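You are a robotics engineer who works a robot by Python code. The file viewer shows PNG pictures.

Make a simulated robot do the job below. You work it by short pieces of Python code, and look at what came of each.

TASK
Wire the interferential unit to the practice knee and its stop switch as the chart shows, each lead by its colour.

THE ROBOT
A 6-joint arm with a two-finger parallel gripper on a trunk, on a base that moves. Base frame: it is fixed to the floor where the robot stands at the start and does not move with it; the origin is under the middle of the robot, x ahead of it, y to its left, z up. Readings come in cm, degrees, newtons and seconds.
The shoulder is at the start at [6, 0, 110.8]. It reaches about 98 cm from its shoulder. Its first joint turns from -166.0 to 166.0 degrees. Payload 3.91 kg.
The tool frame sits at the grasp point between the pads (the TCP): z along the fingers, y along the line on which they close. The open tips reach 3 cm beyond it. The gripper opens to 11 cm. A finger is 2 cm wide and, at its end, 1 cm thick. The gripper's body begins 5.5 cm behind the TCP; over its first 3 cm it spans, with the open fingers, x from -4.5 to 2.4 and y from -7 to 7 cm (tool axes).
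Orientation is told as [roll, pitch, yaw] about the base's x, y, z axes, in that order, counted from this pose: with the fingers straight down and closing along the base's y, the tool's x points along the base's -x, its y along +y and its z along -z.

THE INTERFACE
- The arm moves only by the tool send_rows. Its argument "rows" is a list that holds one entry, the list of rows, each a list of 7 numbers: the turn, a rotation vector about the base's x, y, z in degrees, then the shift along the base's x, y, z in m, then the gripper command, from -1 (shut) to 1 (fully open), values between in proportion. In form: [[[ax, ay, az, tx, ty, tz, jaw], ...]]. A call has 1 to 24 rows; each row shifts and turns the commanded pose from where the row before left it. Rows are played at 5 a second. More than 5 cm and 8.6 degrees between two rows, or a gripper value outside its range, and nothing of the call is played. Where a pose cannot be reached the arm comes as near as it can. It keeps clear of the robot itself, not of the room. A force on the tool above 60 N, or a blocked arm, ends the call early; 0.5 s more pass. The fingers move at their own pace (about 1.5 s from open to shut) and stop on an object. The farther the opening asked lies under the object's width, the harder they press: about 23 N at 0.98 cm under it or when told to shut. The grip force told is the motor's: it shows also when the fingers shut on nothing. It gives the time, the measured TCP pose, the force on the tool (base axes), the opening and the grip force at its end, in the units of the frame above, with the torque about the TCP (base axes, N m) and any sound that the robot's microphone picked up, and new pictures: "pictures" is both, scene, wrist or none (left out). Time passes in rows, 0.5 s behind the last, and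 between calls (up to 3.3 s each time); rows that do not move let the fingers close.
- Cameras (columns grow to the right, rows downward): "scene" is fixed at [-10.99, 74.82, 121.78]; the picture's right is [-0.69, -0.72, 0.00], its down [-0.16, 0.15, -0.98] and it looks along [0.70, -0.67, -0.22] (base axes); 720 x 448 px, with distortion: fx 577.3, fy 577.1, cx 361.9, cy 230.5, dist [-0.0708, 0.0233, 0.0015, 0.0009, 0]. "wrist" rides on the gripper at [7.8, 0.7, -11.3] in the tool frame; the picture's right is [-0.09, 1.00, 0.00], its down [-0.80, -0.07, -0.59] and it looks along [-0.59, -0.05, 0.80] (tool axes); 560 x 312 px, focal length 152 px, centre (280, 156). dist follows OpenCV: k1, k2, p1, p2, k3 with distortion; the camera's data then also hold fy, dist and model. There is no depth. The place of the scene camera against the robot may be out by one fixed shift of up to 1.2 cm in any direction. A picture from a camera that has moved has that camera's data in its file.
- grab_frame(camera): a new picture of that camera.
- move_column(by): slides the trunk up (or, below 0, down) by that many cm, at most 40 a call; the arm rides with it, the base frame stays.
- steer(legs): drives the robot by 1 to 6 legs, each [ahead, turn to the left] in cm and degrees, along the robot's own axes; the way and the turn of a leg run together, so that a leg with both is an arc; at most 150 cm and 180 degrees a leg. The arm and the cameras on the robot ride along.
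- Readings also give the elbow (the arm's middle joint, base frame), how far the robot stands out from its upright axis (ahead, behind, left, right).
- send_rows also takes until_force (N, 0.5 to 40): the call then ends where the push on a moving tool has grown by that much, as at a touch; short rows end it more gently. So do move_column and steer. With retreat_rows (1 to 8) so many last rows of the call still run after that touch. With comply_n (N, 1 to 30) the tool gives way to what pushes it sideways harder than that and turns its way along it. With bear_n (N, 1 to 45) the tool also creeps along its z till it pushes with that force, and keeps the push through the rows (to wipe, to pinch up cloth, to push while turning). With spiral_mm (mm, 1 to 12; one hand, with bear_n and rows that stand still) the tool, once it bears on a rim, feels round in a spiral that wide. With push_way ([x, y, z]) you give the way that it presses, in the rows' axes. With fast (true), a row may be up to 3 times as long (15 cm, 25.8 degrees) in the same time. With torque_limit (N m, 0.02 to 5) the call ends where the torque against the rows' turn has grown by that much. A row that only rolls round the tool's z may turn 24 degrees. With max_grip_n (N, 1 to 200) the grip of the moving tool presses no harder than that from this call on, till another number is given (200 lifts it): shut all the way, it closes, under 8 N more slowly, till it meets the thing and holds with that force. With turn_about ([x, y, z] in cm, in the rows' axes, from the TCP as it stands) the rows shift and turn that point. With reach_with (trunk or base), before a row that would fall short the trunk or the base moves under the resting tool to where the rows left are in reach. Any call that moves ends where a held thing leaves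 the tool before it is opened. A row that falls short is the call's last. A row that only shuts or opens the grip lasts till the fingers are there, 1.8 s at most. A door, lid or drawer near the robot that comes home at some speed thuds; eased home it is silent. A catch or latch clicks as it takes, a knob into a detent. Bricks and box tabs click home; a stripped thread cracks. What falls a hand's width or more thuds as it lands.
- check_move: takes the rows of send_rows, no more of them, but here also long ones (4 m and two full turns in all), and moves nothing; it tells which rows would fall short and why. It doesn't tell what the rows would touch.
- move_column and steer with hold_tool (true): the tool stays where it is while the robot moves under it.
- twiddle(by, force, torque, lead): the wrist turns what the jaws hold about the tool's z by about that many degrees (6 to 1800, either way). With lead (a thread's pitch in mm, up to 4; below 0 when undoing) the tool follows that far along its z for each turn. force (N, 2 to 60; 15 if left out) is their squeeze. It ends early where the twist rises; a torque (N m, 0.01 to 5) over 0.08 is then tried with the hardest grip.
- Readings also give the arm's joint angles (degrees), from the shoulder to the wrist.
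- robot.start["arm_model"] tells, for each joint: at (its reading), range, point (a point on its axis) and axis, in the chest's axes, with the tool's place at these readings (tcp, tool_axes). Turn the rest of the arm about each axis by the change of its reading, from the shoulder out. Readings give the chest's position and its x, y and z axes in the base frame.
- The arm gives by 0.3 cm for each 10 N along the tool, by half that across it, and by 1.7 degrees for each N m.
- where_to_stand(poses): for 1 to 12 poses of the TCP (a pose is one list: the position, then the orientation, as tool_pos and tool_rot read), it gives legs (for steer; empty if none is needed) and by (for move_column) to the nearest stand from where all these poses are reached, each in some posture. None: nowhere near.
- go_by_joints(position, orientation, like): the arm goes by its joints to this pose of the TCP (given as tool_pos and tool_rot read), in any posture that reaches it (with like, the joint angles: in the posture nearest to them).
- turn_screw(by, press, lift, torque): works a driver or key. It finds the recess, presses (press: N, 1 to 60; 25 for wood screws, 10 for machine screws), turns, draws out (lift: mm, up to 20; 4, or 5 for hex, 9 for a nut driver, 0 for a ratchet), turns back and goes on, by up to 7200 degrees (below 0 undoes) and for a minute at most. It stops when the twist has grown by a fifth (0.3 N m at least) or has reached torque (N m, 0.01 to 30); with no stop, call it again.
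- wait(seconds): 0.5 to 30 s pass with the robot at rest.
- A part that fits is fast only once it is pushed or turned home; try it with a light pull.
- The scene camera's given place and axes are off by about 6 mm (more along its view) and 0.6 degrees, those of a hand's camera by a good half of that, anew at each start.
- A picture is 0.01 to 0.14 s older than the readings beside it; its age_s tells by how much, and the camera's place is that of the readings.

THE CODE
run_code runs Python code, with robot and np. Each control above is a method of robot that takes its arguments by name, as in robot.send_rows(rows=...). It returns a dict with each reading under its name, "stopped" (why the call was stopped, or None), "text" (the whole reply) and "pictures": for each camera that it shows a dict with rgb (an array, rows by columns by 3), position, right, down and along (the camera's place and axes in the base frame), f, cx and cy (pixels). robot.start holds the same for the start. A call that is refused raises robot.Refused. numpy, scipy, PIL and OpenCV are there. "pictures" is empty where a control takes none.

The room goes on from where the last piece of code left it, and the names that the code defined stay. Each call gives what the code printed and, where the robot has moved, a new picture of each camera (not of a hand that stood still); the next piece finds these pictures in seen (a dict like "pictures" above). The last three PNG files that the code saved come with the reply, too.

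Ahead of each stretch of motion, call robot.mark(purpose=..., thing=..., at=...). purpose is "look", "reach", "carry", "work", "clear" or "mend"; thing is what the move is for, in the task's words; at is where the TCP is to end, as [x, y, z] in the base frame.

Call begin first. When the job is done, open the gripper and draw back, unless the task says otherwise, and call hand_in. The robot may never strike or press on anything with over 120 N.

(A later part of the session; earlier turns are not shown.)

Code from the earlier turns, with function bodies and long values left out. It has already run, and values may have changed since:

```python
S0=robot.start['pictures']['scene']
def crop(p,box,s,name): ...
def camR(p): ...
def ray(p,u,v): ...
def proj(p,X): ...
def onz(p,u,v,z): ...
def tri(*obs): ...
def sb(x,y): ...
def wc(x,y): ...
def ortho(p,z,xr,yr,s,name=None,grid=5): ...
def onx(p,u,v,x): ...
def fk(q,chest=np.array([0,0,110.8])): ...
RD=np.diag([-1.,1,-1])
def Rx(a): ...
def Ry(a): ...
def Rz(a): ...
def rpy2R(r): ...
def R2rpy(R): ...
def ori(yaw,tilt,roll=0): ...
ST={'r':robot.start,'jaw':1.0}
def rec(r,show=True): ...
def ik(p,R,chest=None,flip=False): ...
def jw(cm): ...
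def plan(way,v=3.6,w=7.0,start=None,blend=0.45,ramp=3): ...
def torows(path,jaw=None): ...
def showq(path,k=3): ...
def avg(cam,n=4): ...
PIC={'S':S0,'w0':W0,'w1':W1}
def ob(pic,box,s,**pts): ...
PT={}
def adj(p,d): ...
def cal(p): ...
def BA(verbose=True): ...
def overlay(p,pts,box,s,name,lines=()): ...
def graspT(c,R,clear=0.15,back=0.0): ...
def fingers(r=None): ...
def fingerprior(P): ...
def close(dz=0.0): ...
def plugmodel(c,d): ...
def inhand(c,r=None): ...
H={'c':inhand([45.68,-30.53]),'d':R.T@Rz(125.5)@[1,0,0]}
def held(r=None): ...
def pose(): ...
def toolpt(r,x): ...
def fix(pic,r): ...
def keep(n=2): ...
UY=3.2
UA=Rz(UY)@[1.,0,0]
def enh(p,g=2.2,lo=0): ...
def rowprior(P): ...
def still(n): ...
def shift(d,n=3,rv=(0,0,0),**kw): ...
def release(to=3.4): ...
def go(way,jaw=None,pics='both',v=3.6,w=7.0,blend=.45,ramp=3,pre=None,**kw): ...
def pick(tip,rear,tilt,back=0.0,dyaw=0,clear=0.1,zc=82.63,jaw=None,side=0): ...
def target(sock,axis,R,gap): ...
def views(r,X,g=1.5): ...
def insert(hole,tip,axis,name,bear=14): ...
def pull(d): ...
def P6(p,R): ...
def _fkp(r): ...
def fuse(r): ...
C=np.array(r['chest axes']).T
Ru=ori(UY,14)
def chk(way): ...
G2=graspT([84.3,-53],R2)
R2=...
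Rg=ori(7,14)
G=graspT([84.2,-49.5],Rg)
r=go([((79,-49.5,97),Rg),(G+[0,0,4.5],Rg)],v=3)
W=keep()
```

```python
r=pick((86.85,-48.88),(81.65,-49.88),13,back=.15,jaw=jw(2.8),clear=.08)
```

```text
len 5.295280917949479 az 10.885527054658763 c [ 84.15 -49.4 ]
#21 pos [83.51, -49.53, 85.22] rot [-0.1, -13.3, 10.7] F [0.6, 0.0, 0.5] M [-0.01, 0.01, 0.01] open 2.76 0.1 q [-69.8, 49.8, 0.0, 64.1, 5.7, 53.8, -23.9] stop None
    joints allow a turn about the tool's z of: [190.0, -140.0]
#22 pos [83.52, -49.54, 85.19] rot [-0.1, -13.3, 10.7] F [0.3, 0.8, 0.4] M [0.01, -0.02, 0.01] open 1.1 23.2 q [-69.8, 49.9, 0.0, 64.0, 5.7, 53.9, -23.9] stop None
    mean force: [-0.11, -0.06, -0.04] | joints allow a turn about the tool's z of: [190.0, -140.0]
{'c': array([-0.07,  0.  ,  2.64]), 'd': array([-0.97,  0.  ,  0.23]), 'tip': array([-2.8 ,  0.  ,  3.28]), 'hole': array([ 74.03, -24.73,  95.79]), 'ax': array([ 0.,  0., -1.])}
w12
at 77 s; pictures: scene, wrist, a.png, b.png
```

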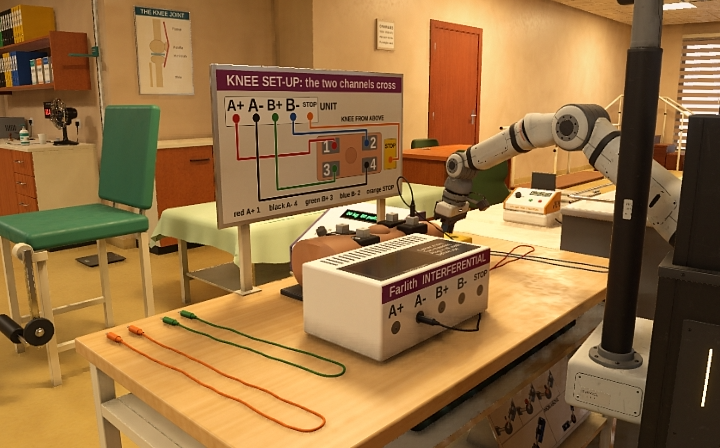

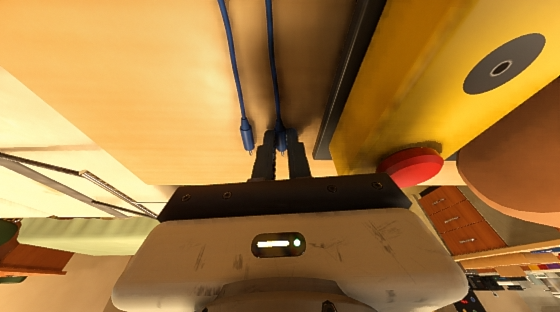

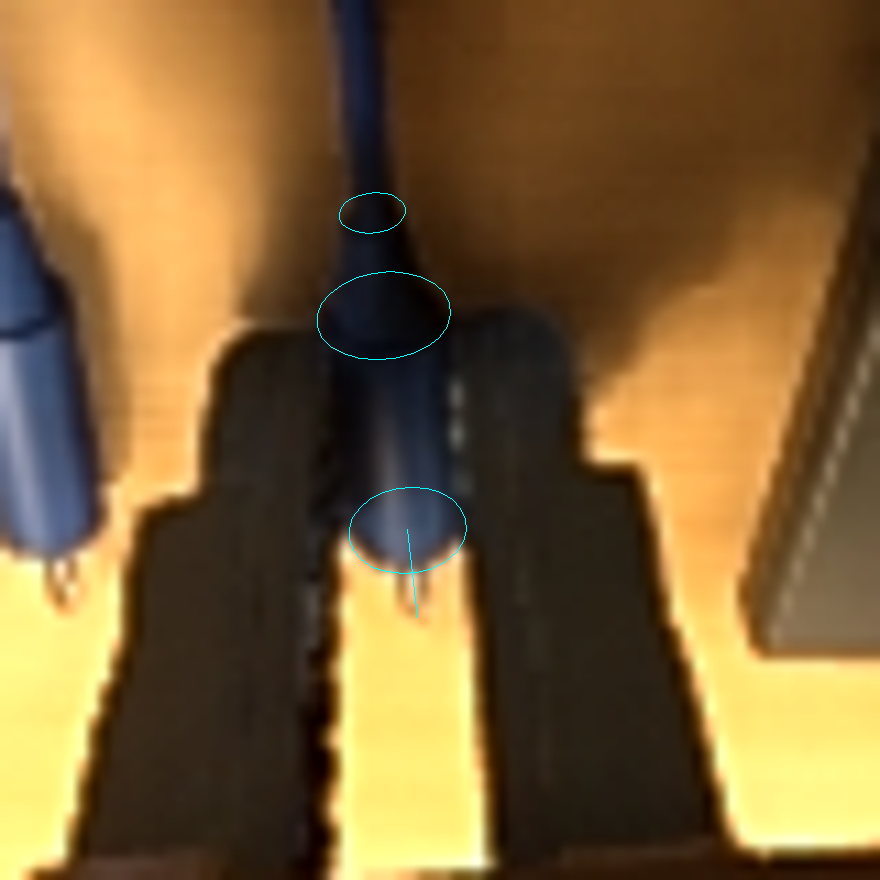

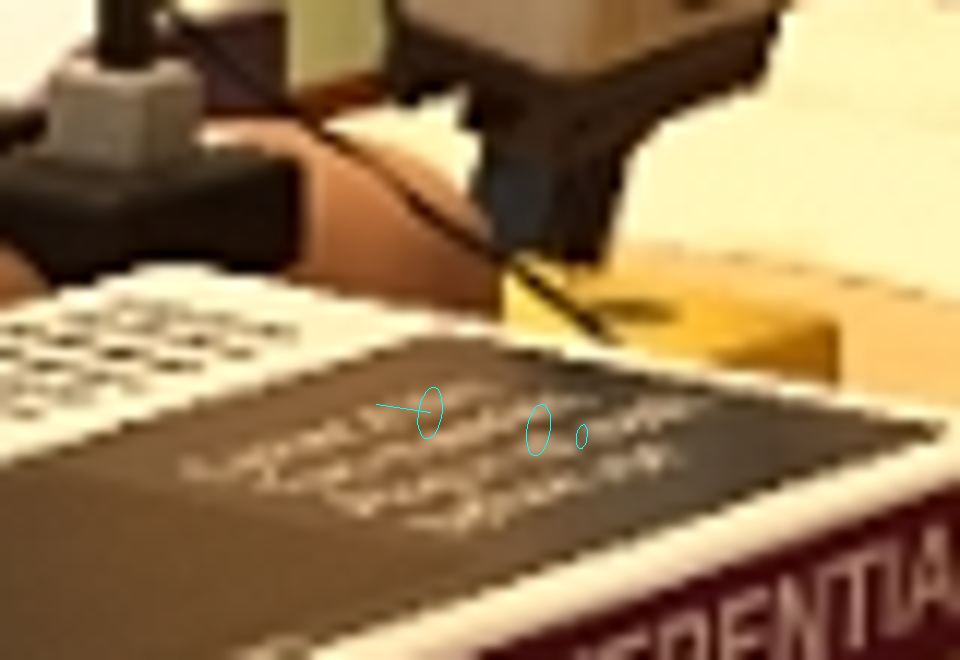

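```python
p,R=pose();Ri=ori(UY,13.3);T=target(PT['hBm'],UA,Ri,1.3)
robot.mark(purpose='carry',thing='blue lead to B-',at=list(map(float,T+UA*2.7)))
r=go([(p+[-1.5,0,8],R),((68,-35,100),ori(8,13)),((51,-25,97),ori(5,13))],v=3,pics='none')
r=rec(robot.steer(legs=[[-19,0],[-11,80.4]],hold_tool=True))
print(r['robot x, y, heading'],r['chest position'])
W=keep()
crop(W,(0,0,560,220),3,'a.png')
ortho(cal(W),82.5,(35,92),(-72,-12),16,'b.png',5)
```

```text
#23 pos [51.02, -25.05, 97.16] rot [0.0, -12.7, 5.3] F [0.1, 0.1, -0.7] M [0.05, 0.0, 0.03] open 1.1 23.0 q [-100.1, 0.1, 0.0, 122.3, -4.5, 45.3, 17.5] stop None
    joints allow a turn about the tool's z of: [150.0, -190.0]
#24 pos [50.81, -25.12, 97.18] rot [-0.2, -12.9, 5.0] F [0.8, 0.4, -0.5] M [0.0, 0.02, 0.01] open 1.1 22.7 q [-53.8, 1.4, 0.0, 120.8, 5.1, 45.5, -20.9] stop stopped in leg 2: the robot was blocked (the scanner: something stands in the base's way); the commanded pose is now the measured one
    stops so far: 1 | stopped in leg 2: the robot was blocked (the scanner: something stands in the base's way); the commanded pose is now the measured one
[6.73, -11.31, -66.6] [6.85, -11.46, 93.81]
w13
at 91 s; pictures: scene, wrist, a.png, b.png
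```

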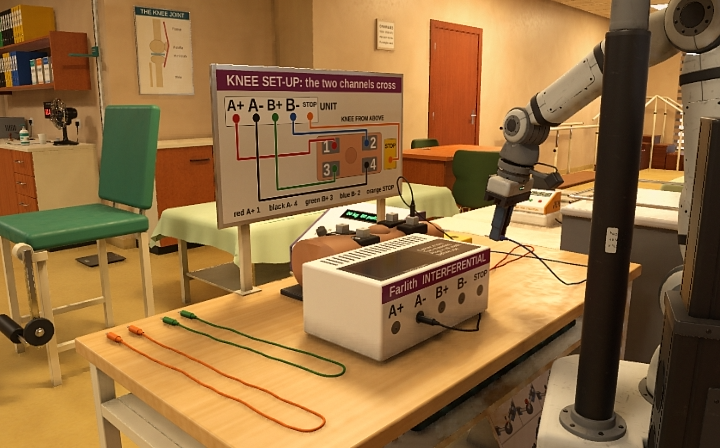

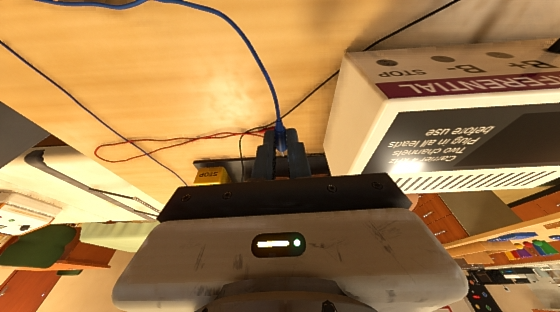

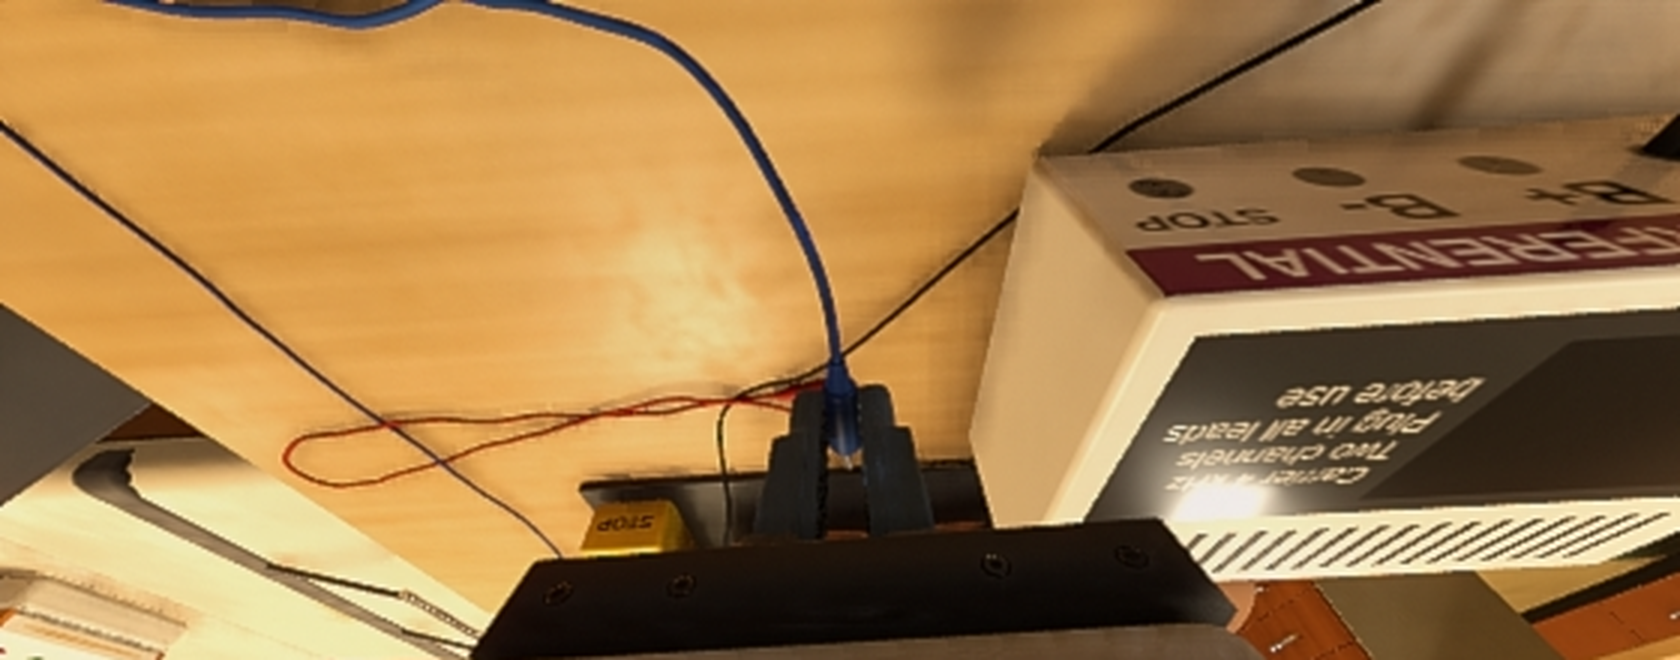

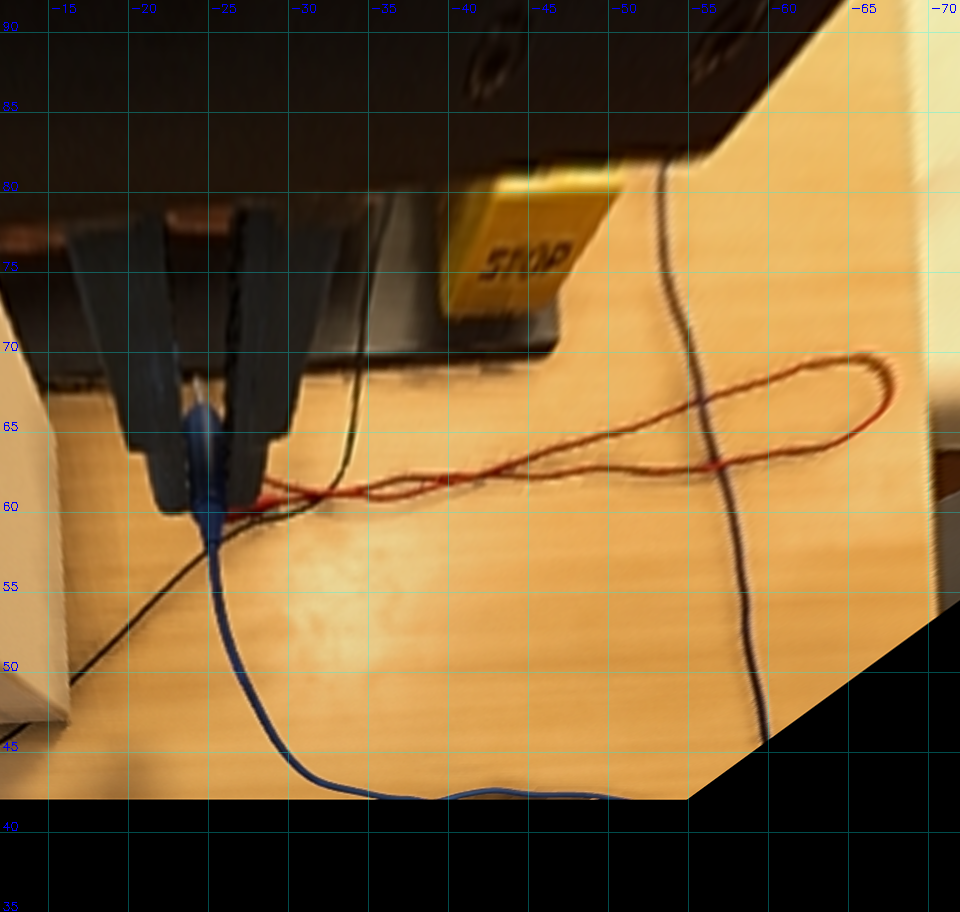

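```python
print(r['text'])
way=[((41,-19,93),Ri),((40.5,-9,90),Ri),(T,Ri)]
R2=ori(184,-45);G2=graspT([84.3,-53],R2)
chk(way+[(T+UA*3,Ri),(PT['hAp']+[-5,0,2.5],ori(UY,16))])
print(ik(G2,R2),ik(G2+[0,0,5],R2))
ck=robot.check_move(rows=[torows(plan(way,v=2.6))])['text'];print(ck)
def unitview(r,hole):
    W=keep(5);S=avg('scene',5);ST['S']=S
    overlay(enh(W,1.8),[PT[n] for n in('hAp','hAm','hBp','hBm','hSt')],(170,105,400,195),7,'a.png',held()[2:])
    crop(enh(W,2),(245,115,325,185),14,'b.png')
    u=proj(cal(S),hole).round().astype(int);box=(u[0]-25,u[1]-20,u[0]+55,u[1]+20);print(box);ST['box']=box
    overlay(enh(S,2),[hole,toolpt(r,H['tip']),toolpt(r,H['c']-2.5*H['d'])],box,18,'c.png');return W
if ck.startswith('every'):
    r=go(way,v=2.6);W=unitview(r,PT['hBm'])
```

```text
clock: 90.8
tool_pos: [50.81, -25.12, 97.18]
tool_rot: [-0.2, -12.9, 5.0]
contact_force: [0.8, 0.4, -0.5]
moment: [0.0, 0.02, 0.01]
opening: 1.1
grip_force: 22.7
joint angles: [-53.8, 1.4, 0.0, 120.8, 5.1, 45.5, -20.9]
elbow: [13.86, -18.09, 133.58]
trunk travel left (down, up): [-36.3, 24.7]
robot x, y, heading: [6.73, -11.31, -66.6]
stands out: [35.6, 26.0, 38.5, 26.3]
chest position: [6.85, -11.46, 93.81]
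chest axes: [[0.3977, -0.9175, 0.0], [0.9175, 0.3977, -0.0001], [0.0001, 0.0, 1.0]]
stops so far: 1
stopped in leg 2: the robot was blocked (the scanner: something stands in the base's way); the commanded pose is now the measured one
[ 50.81 -25.12  97.18] [-54.   1.   0. 121.   5.  45. -21.]
[ 41. -19.  93.] [-62. -11.   0. 141.   3.  37. -10.]
[40.5 -9.  90. ] [-83.  -6.   0. 143.  -6.  31.  18.]
[41.61 -6.97 89.5 ] [-86.  -3.   0. 141.  -7.  30.  22.]
[44.6 -6.8 89.5] [-84.   0.   0. 136.  -7.  31.  20.]
[40.33 11.84 89.45] [-115.    8.    0.  127.  -20.   35.   61.]
would fall short: row 5 (row 5: the arm would meet the robot's body; short by 2.5 cm and 0.0 degrees; no clear posture reaches the last pose from here; it does with the base -10.0 cm ahead and 0.0 to the left; it does with the tool turned by [-1.0, 15.0, 0.0] degrees about the base axes; with reach_with the robot looks for a place from which the rows are in reach)
[-34.46  55.97   0.    61.27  48.63  33.74 109.36] [-34.46  52.92   0.    59.2   43.45  37.3  115.71]
every row is in reach
#25 pos [41.74, -6.93, 89.45] rot [0.4, -13.2, 3.0] F [0.5, 0.4, -0.4] M [-0.01, -0.02, 0.02] open 1.1 22.8 q [-85.9, -3.4, 0.0, 140.3, -6.8, 30.4, 21.8] stop None
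    joints allow a turn about the tool's z of: [150.0, -190.0] | stops so far: 1
w14
(np.int64(437), np.int64(280), np.int64(517), np.int64(320))
at 94 s; pictures: scene, wrist, a.png, b.png, c.png
```

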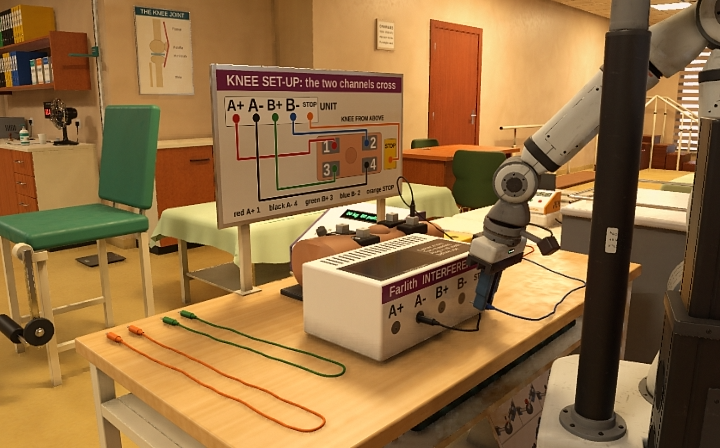

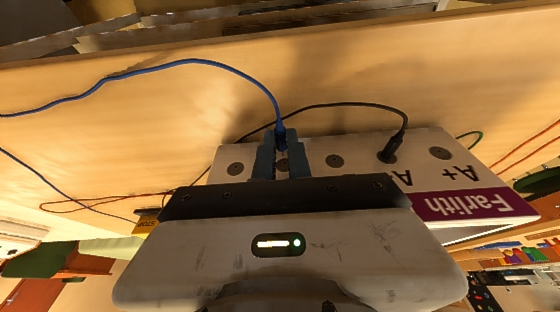

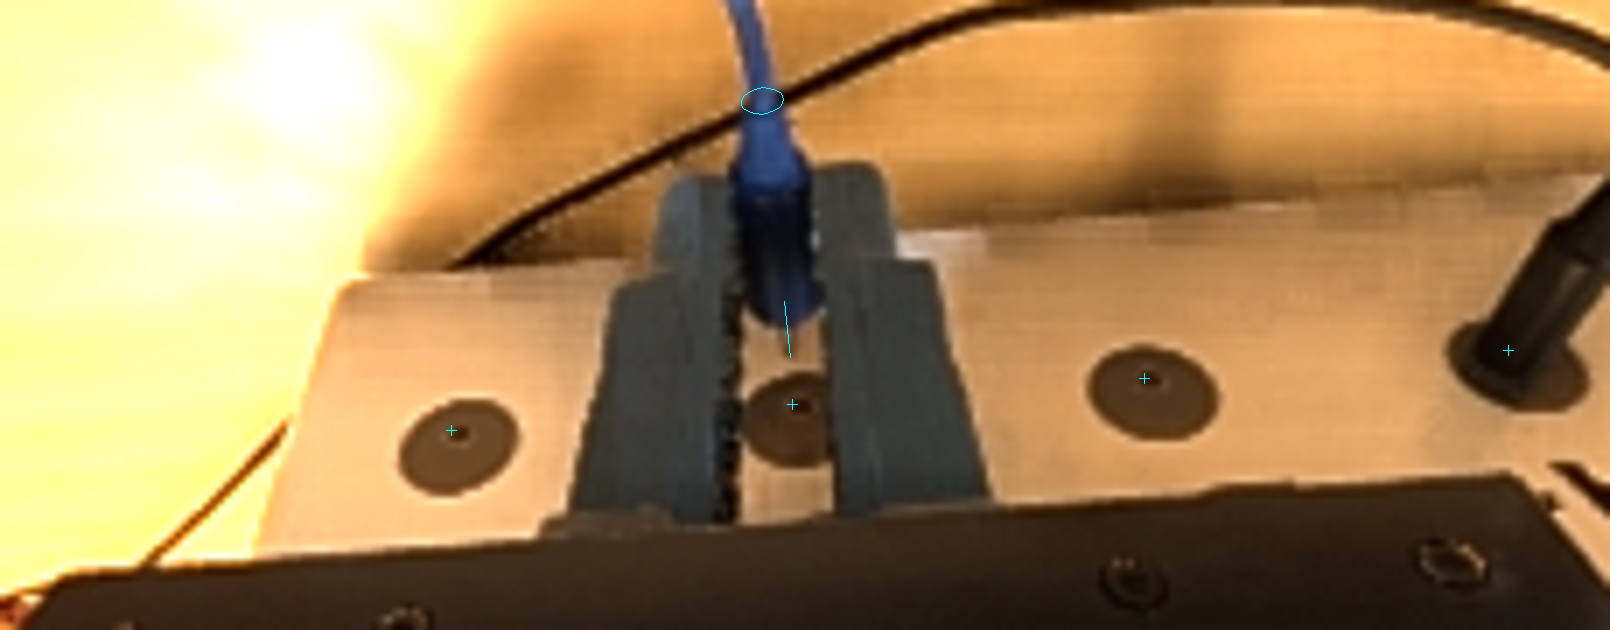

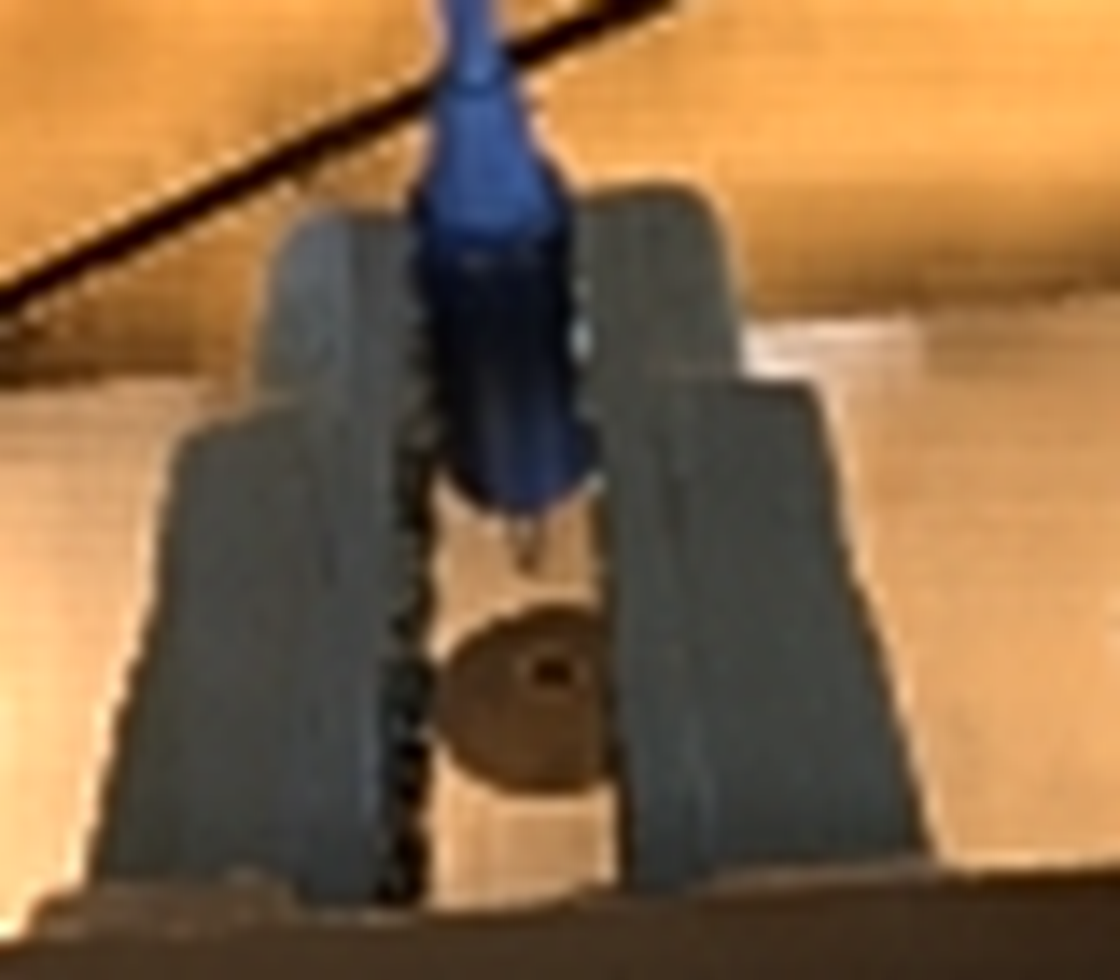

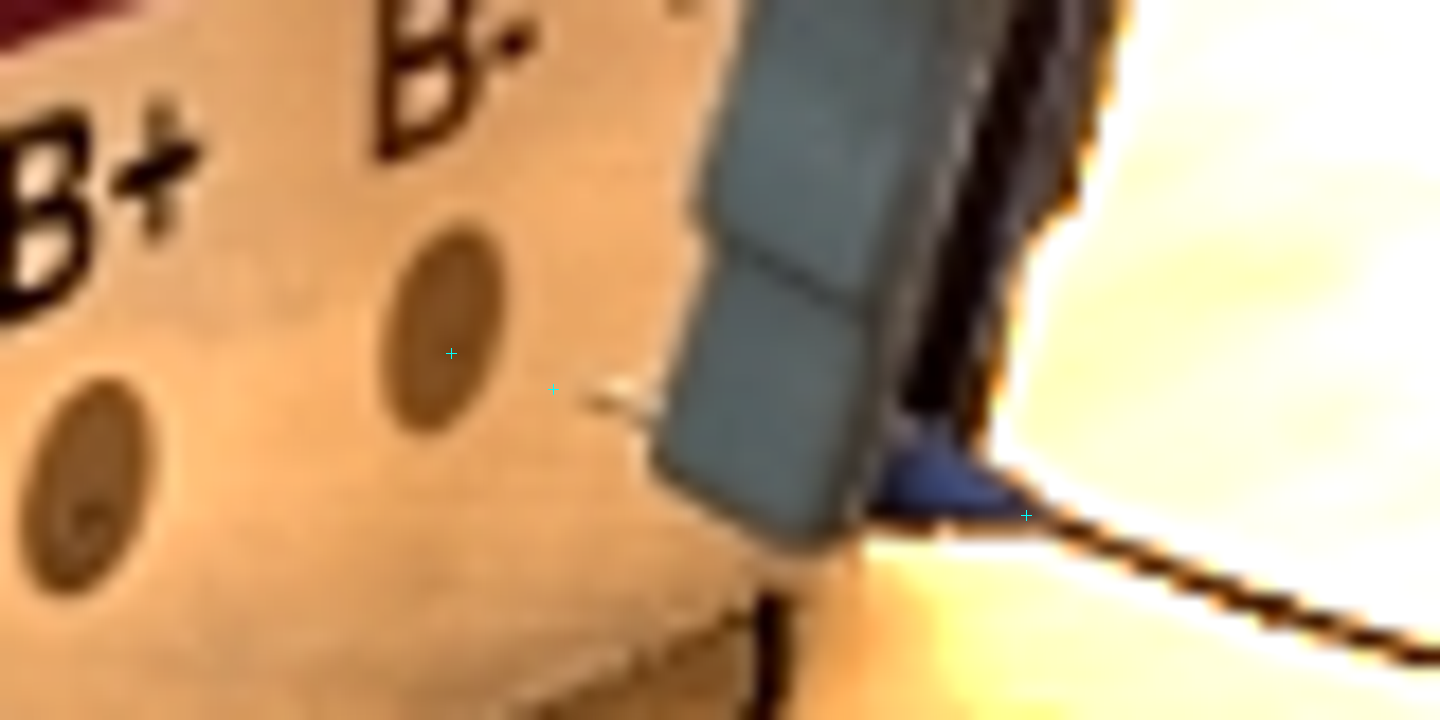

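```python
def aim(name,holepx,tippx,stip=None,box=(245,115),s=14):
    Wc=cal(W);Sc=cal(S0);r=ST['r']
    o,d=ray(Wc,box[0]+holepx[0]/s,box[1]+holepx[1]/s);h0=o+d*((PT[name]-o)@d)
    o,d=ray(Wc,box[0]+tippx[0]/s,box[1]+tippx[1]/s);t0=o+d*((toolpt(r,H['tip'])-o)@d)
    print('model',h0,t0,h0-t0)
    if stip is None: return h0,t0
    h1,e=tri((Wc,box[0]+holepx[0]/s,box[1]+holepx[1]/s),(Sc,*proj(Sc,PT[name])))
    t1,e2=tri((Wc,box[0]+tippx[0]/s,box[1]+tippx[1]/s),(Sc,ST['box'][0]+stip[0]/18,ST['box'][1]+stip[1]/18))
    print('tri',h1,t1,h1-t1,e,e2);return (h0+h1)/2,(t0+t1)/2
h,t=aim('hBm',(549,670),(531,570),(590,388))
if np.linalg.norm(np.cross(h-t,UA))<.35:
    r=insert(h,t,UA,'blue lead into B-')
    if 'snap' in str(r.get('heard')): r=pull(.26)
```

```text
model [46.38 -6.58 86.96] [45.13 -6.71 86.84] [1.25 0.14 0.12]
tri [46.3  -6.58 87.01] [44.78 -6.73 87.05] [ 1.52  0.15 -0.04] [0.01 0.01] [0.07 0.07]
#26 pos [42.86, -6.79, 89.45] rot [0.4, -13.2, 3.0] F [0.0, 0.5, -0.4] M [-0.01, 0.02, -0.03] open 1.1 22.7 q [-85.5, -1.7, 0.0, 138.6, -6.5, 30.4, 21.0] stop None
    joints allow a turn about the tool's z of: [150.0, -190.0] | stops so far: 1
#27 pos [44.59, -6.62, 89.68] rot [-0.5, -9.2, 2.9] F [-6.1, 0.5, 1.2] M [0.05, -0.04, 0.03] open 1.1 22.9 q [-84.4, 1.9, 0.0, 133.4, -4.7, 36.0, 18.5] stop stopped in row 10: it sank and bears again, or is held from two sides; the commanded pose is now the measured one
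    mean force: [-5.99, -0.22, 0.76] | joints allow a turn about the tool's z of: [150.0, -190.0] | the tool went since the first touch: [0.78, 0.06, 0.18] | heard: snap | stops so far: 1 | stopped in row 10: it sank and bears again, or is held from two sides; the commanded pose is now the measured one
tip-hole [1.33 0.04 0.05] depth 1.3261518918252166
#28 pos [44.57, -6.62, 89.66] rot [-0.4, -9.5, 3.1] F [2.3, -0.7, -0.7] M [-0.01, -0.19, 0.0] open 1.1 22.8 q [-84.5, 1.6, 0.0, 133.8, -5.1, 35.5, 18.9] stop None
    mean force: [2.72, -0.16, -0.36] | joints allow a turn about the tool's z of: [150.0, -190.0] | stops so far: 1
pull N 2.706827437776082 depth 1.3567923181591535
at 101 s; pictures: scene, wrist, a.png, b.png
```

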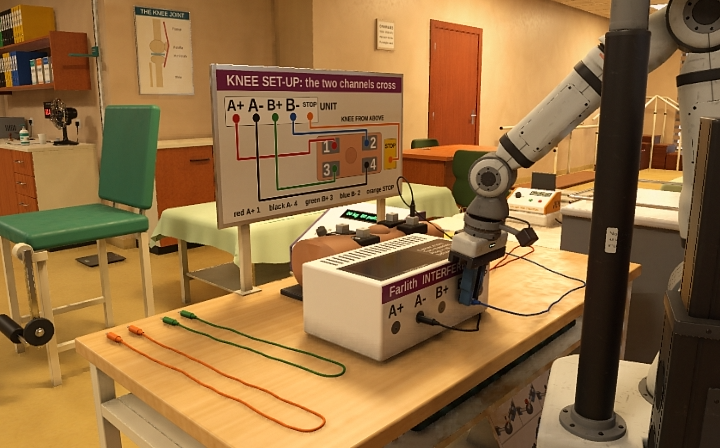

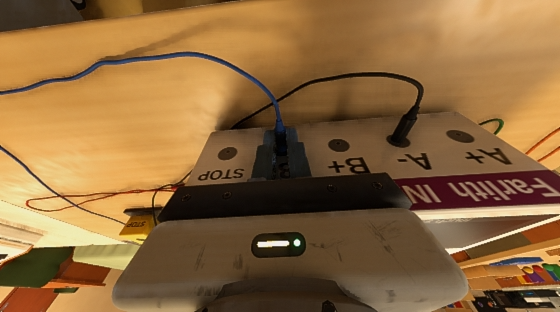

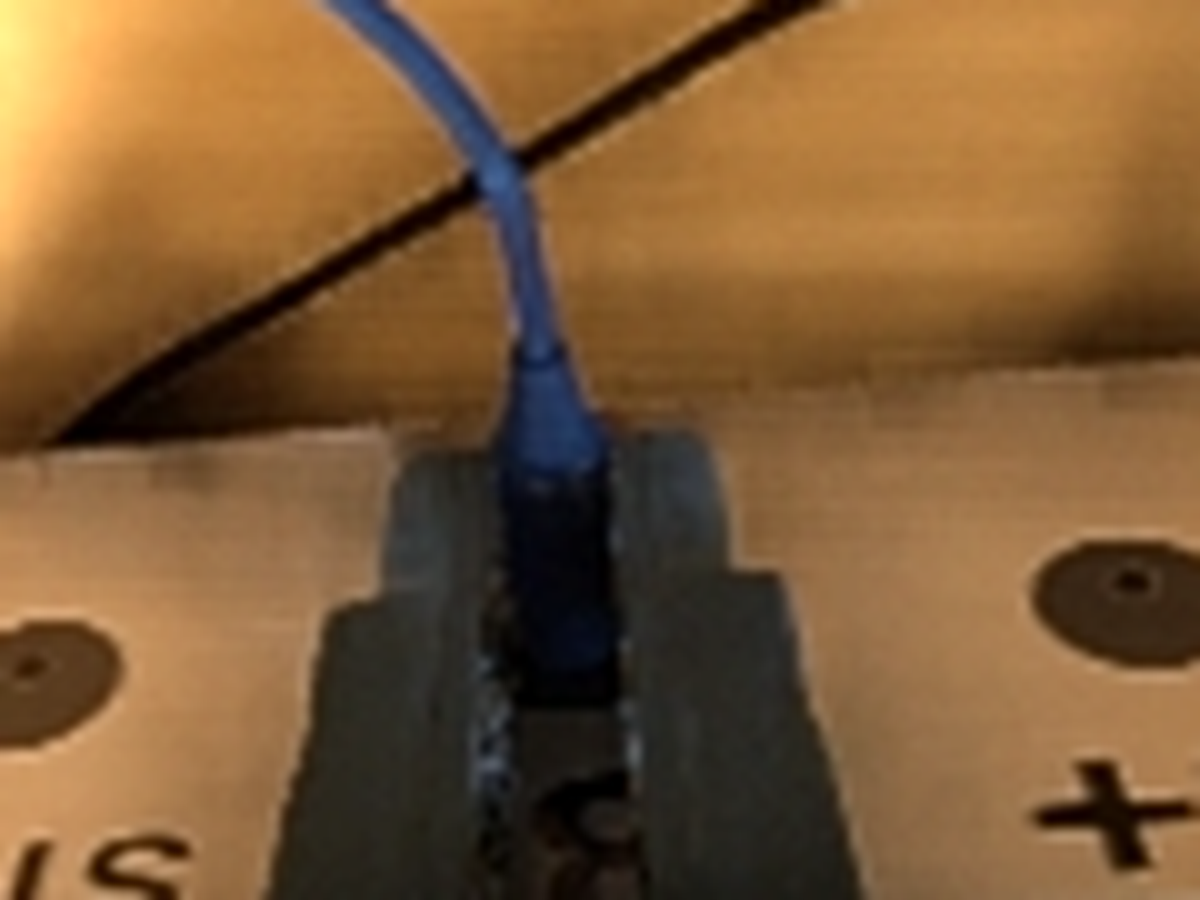

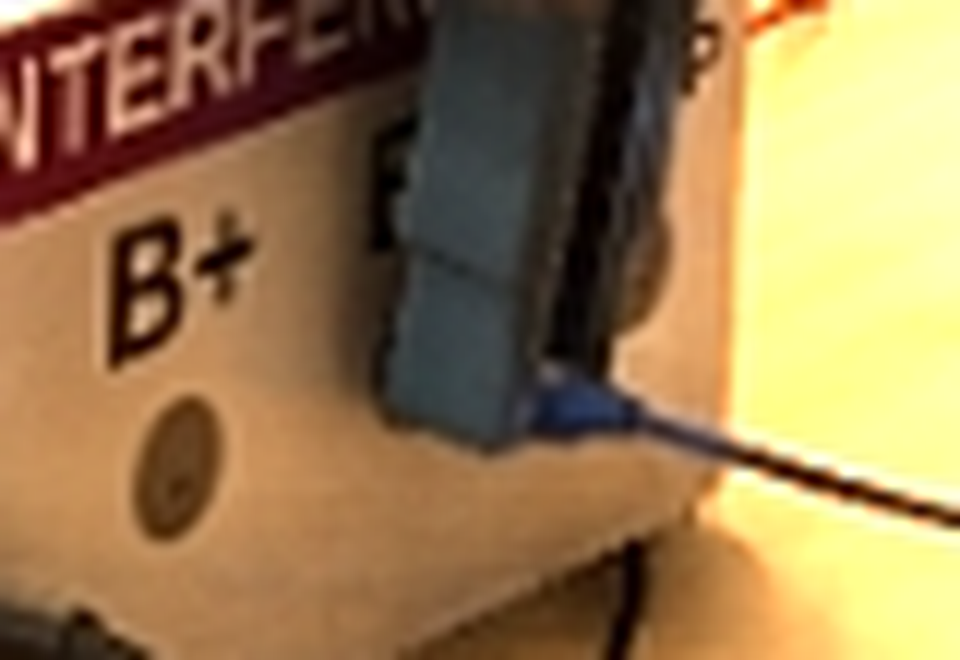

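```python
p,R=pose();Rg=ori(-176,-45);G=graspT([83.9,-53],Rg)
way=[(p+[-2.5,-1,6],R),((58,-37,101),Ry(-22)@Rz(-85)@RD),(G+[-.5,0,5.5],Rg)]
showq(plan(way,w=8))
robot.mark(purpose='reach',thing='blue lead, second plug',at=list(map(float,G)))
r=go(way,pre=3.2,w=8)
W=keep()
crop(W,(0,0,560,220),3,'a.png')
ortho(cal(W),82.63,(78,90),(-59,-47),70,'b.png',1)
crop(enh(r['pictures']['scene'],1.5),(385,270,515,350),10,'c.png')
```

```text
0 [44.59 -6.67 89.71] [-84.   2.   0. 134.  -5.  35.  19.]
3 [42.69 -7.84 94.77] [-83.  -6.   0. 133.  -4.  44.  17.]
6 [ 46.01 -14.9   97.02] [-69.  -6.   0. 129.   2.  45.  20.]
9 [ 50.19 -22.6   98.4 ] [-56.  -2.   0. 123.   8.  44.  26.]
12 [ 54.55 -29.91  99.38] [-47.   4.   0. 115.  13.  44.  37.]
15 [ 59.42 -36.16  99.2 ] [-41.  13.   0. 105.  19.  44.  50.]
18 [ 64.81 -41.33  97.85] [-37.  22.   0.  95.  26.  44.  64.]
21 [ 70.68 -45.51  95.44] [-35.  32.   0.  85.  35.  42.  78.]
24 [ 76.63 -49.5   92.83] [-34.  42.   0.  74.  42.  40.  95.]
27 [ 81.53 -52.79  90.68] [-34.  50.   0.  63.  44.  37. 112.]
28 [ 81.99 -53.1   90.48] [-34.  51.   0.  62.  44.  37. 114.]
#29 pos [57.58, -34.16, 99.44] rot [21.9, -0.4, -79.7] F [-0.2, -0.2, 0.0] M [0.01, -0.01, -0.02] open 3.16 0.1 q [-42.2, 9.6, 0.0, 108.7, 17.3, 44.4, 44.8] stop None
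    joints allow a turn about the tool's z of: [120.0, -210.0] | stops so far: 1
#30 pos [81.89, -53.08, 90.51] rot [-0.3, 45.2, -176.5] F [-0.4, 0.4, 0.6] M [-0.02, 0.05, -0.01] open 3.16 0.1 q [-34.0, 51.0, 0.0, 62.2, 45.0, 36.7, 114.0] stop None
    joints allow a turn about the tool's z of: [60.0, -280.0] | stops so far: 1
w15
at 109 s; pictures: scene, wrist, a.png, b.png, c.png
```

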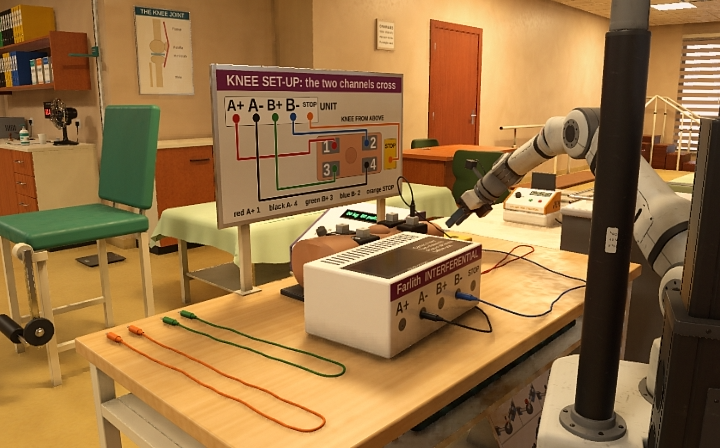

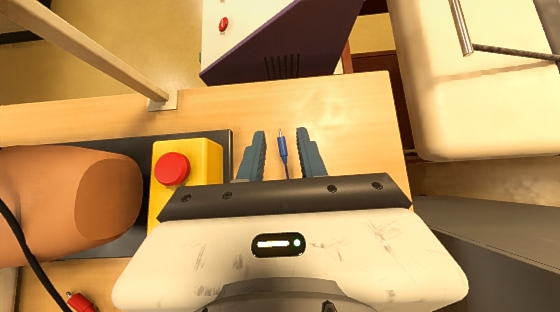

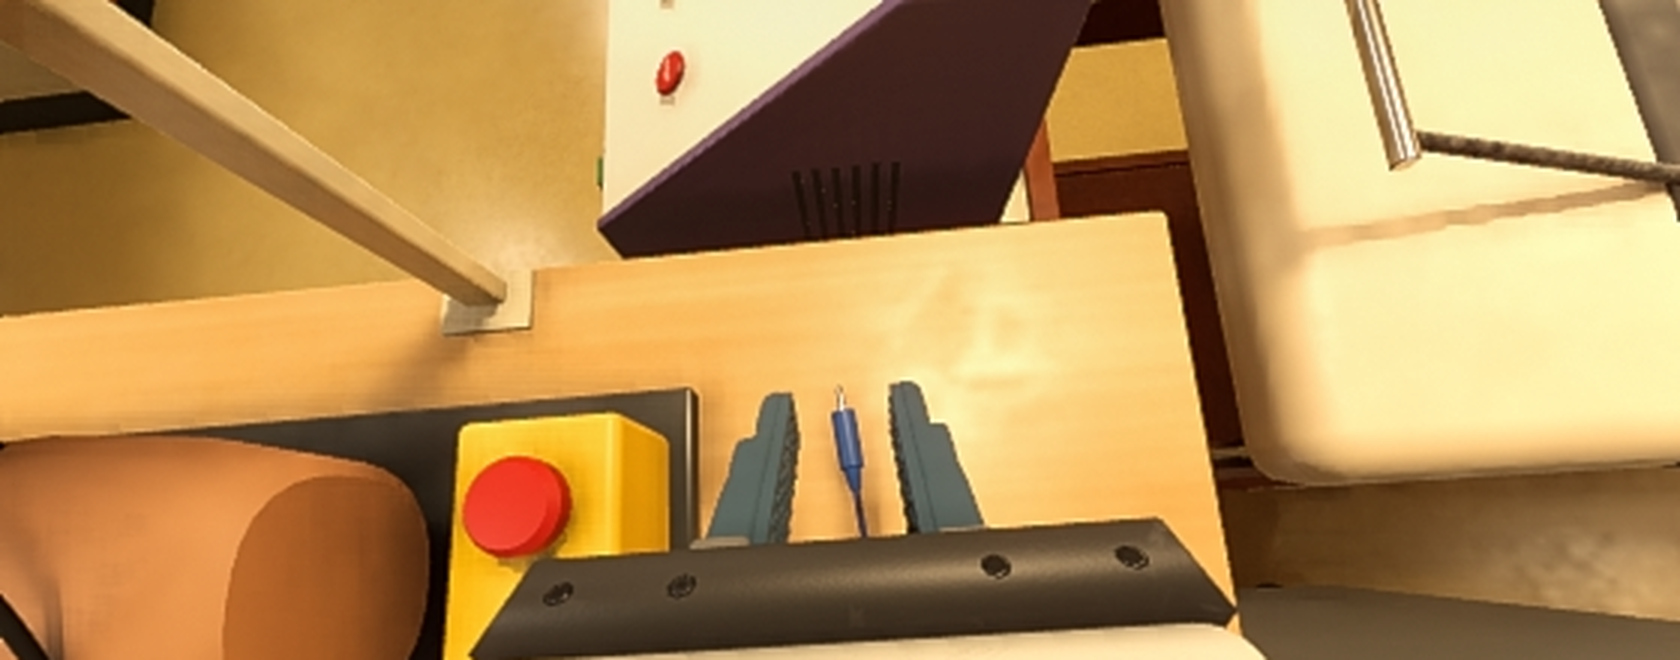

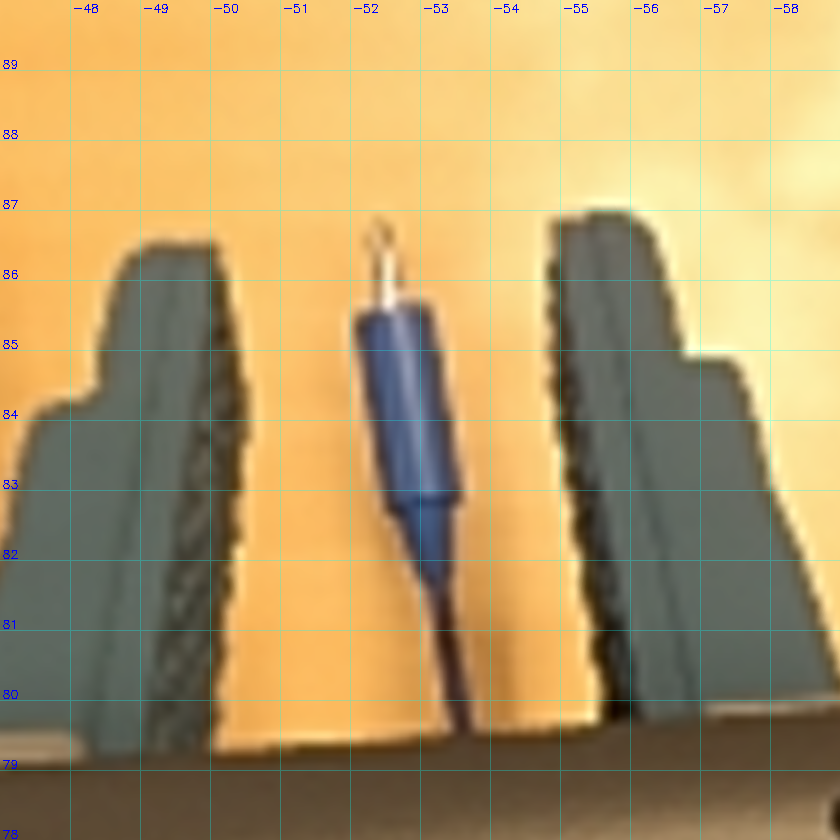

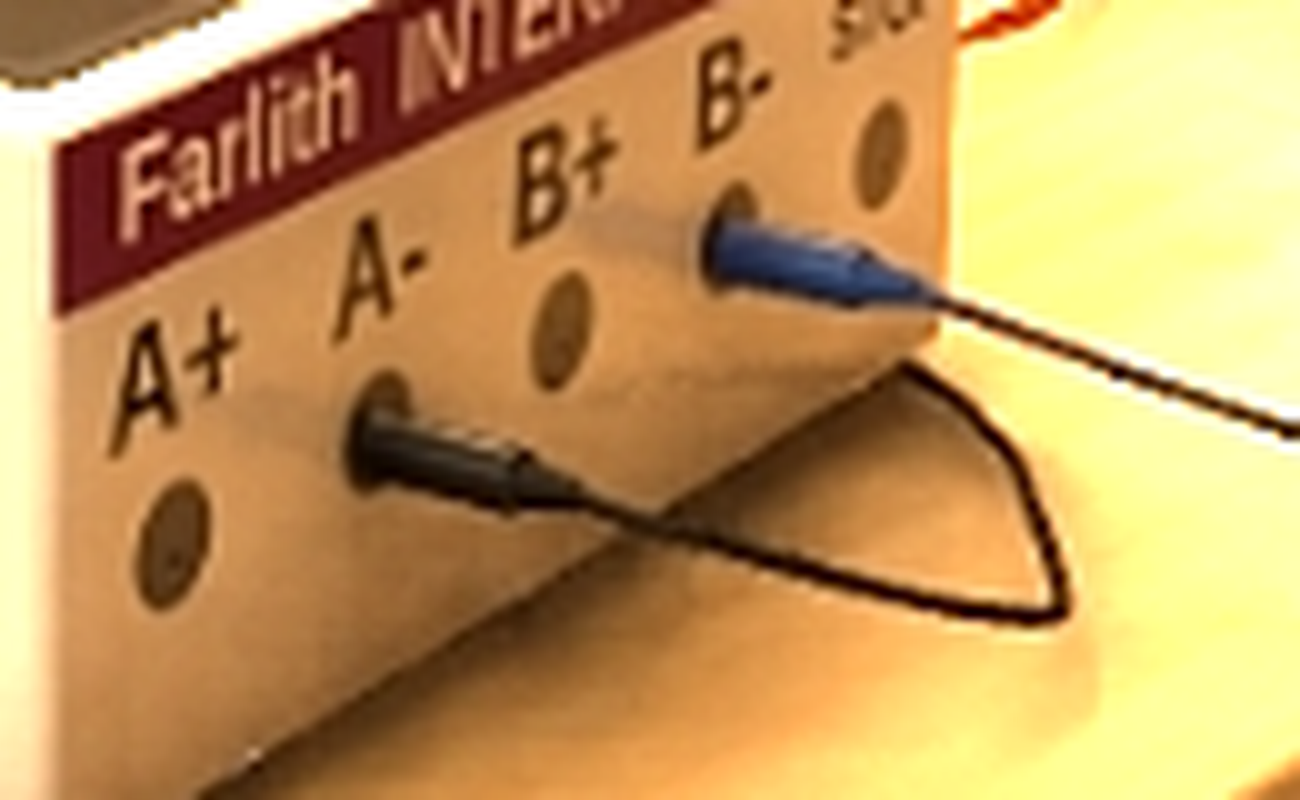

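```python
S=avg('scene',6);Sc=cal(S0)
crop(S,(295,225,500,370),7,'a.png')
crop(S0,(295,225,500,370),7,'b.png')
crop(enh(S,1.5),(385,280,490,340),14,'c.png')
for n,px in(('Ap',(174,544)),('Bp',(561,331)),('St',(881,155))):
    print(n,PT[n],onz(Sc,385+px[0]/10,270+px[1]/10,PT[n][2]))
```

```text
Ap [45.46 11.86 87.17] [45.57 10.17 87.17]
Bp [46.17 -0.55 87.17] [47.49 -2.08 87.17]
St [ 46.87 -12.98  87.17] [ 49.4  -14.35  87.17]
at 109 s; pictures: a.png, b.png, c.png
```

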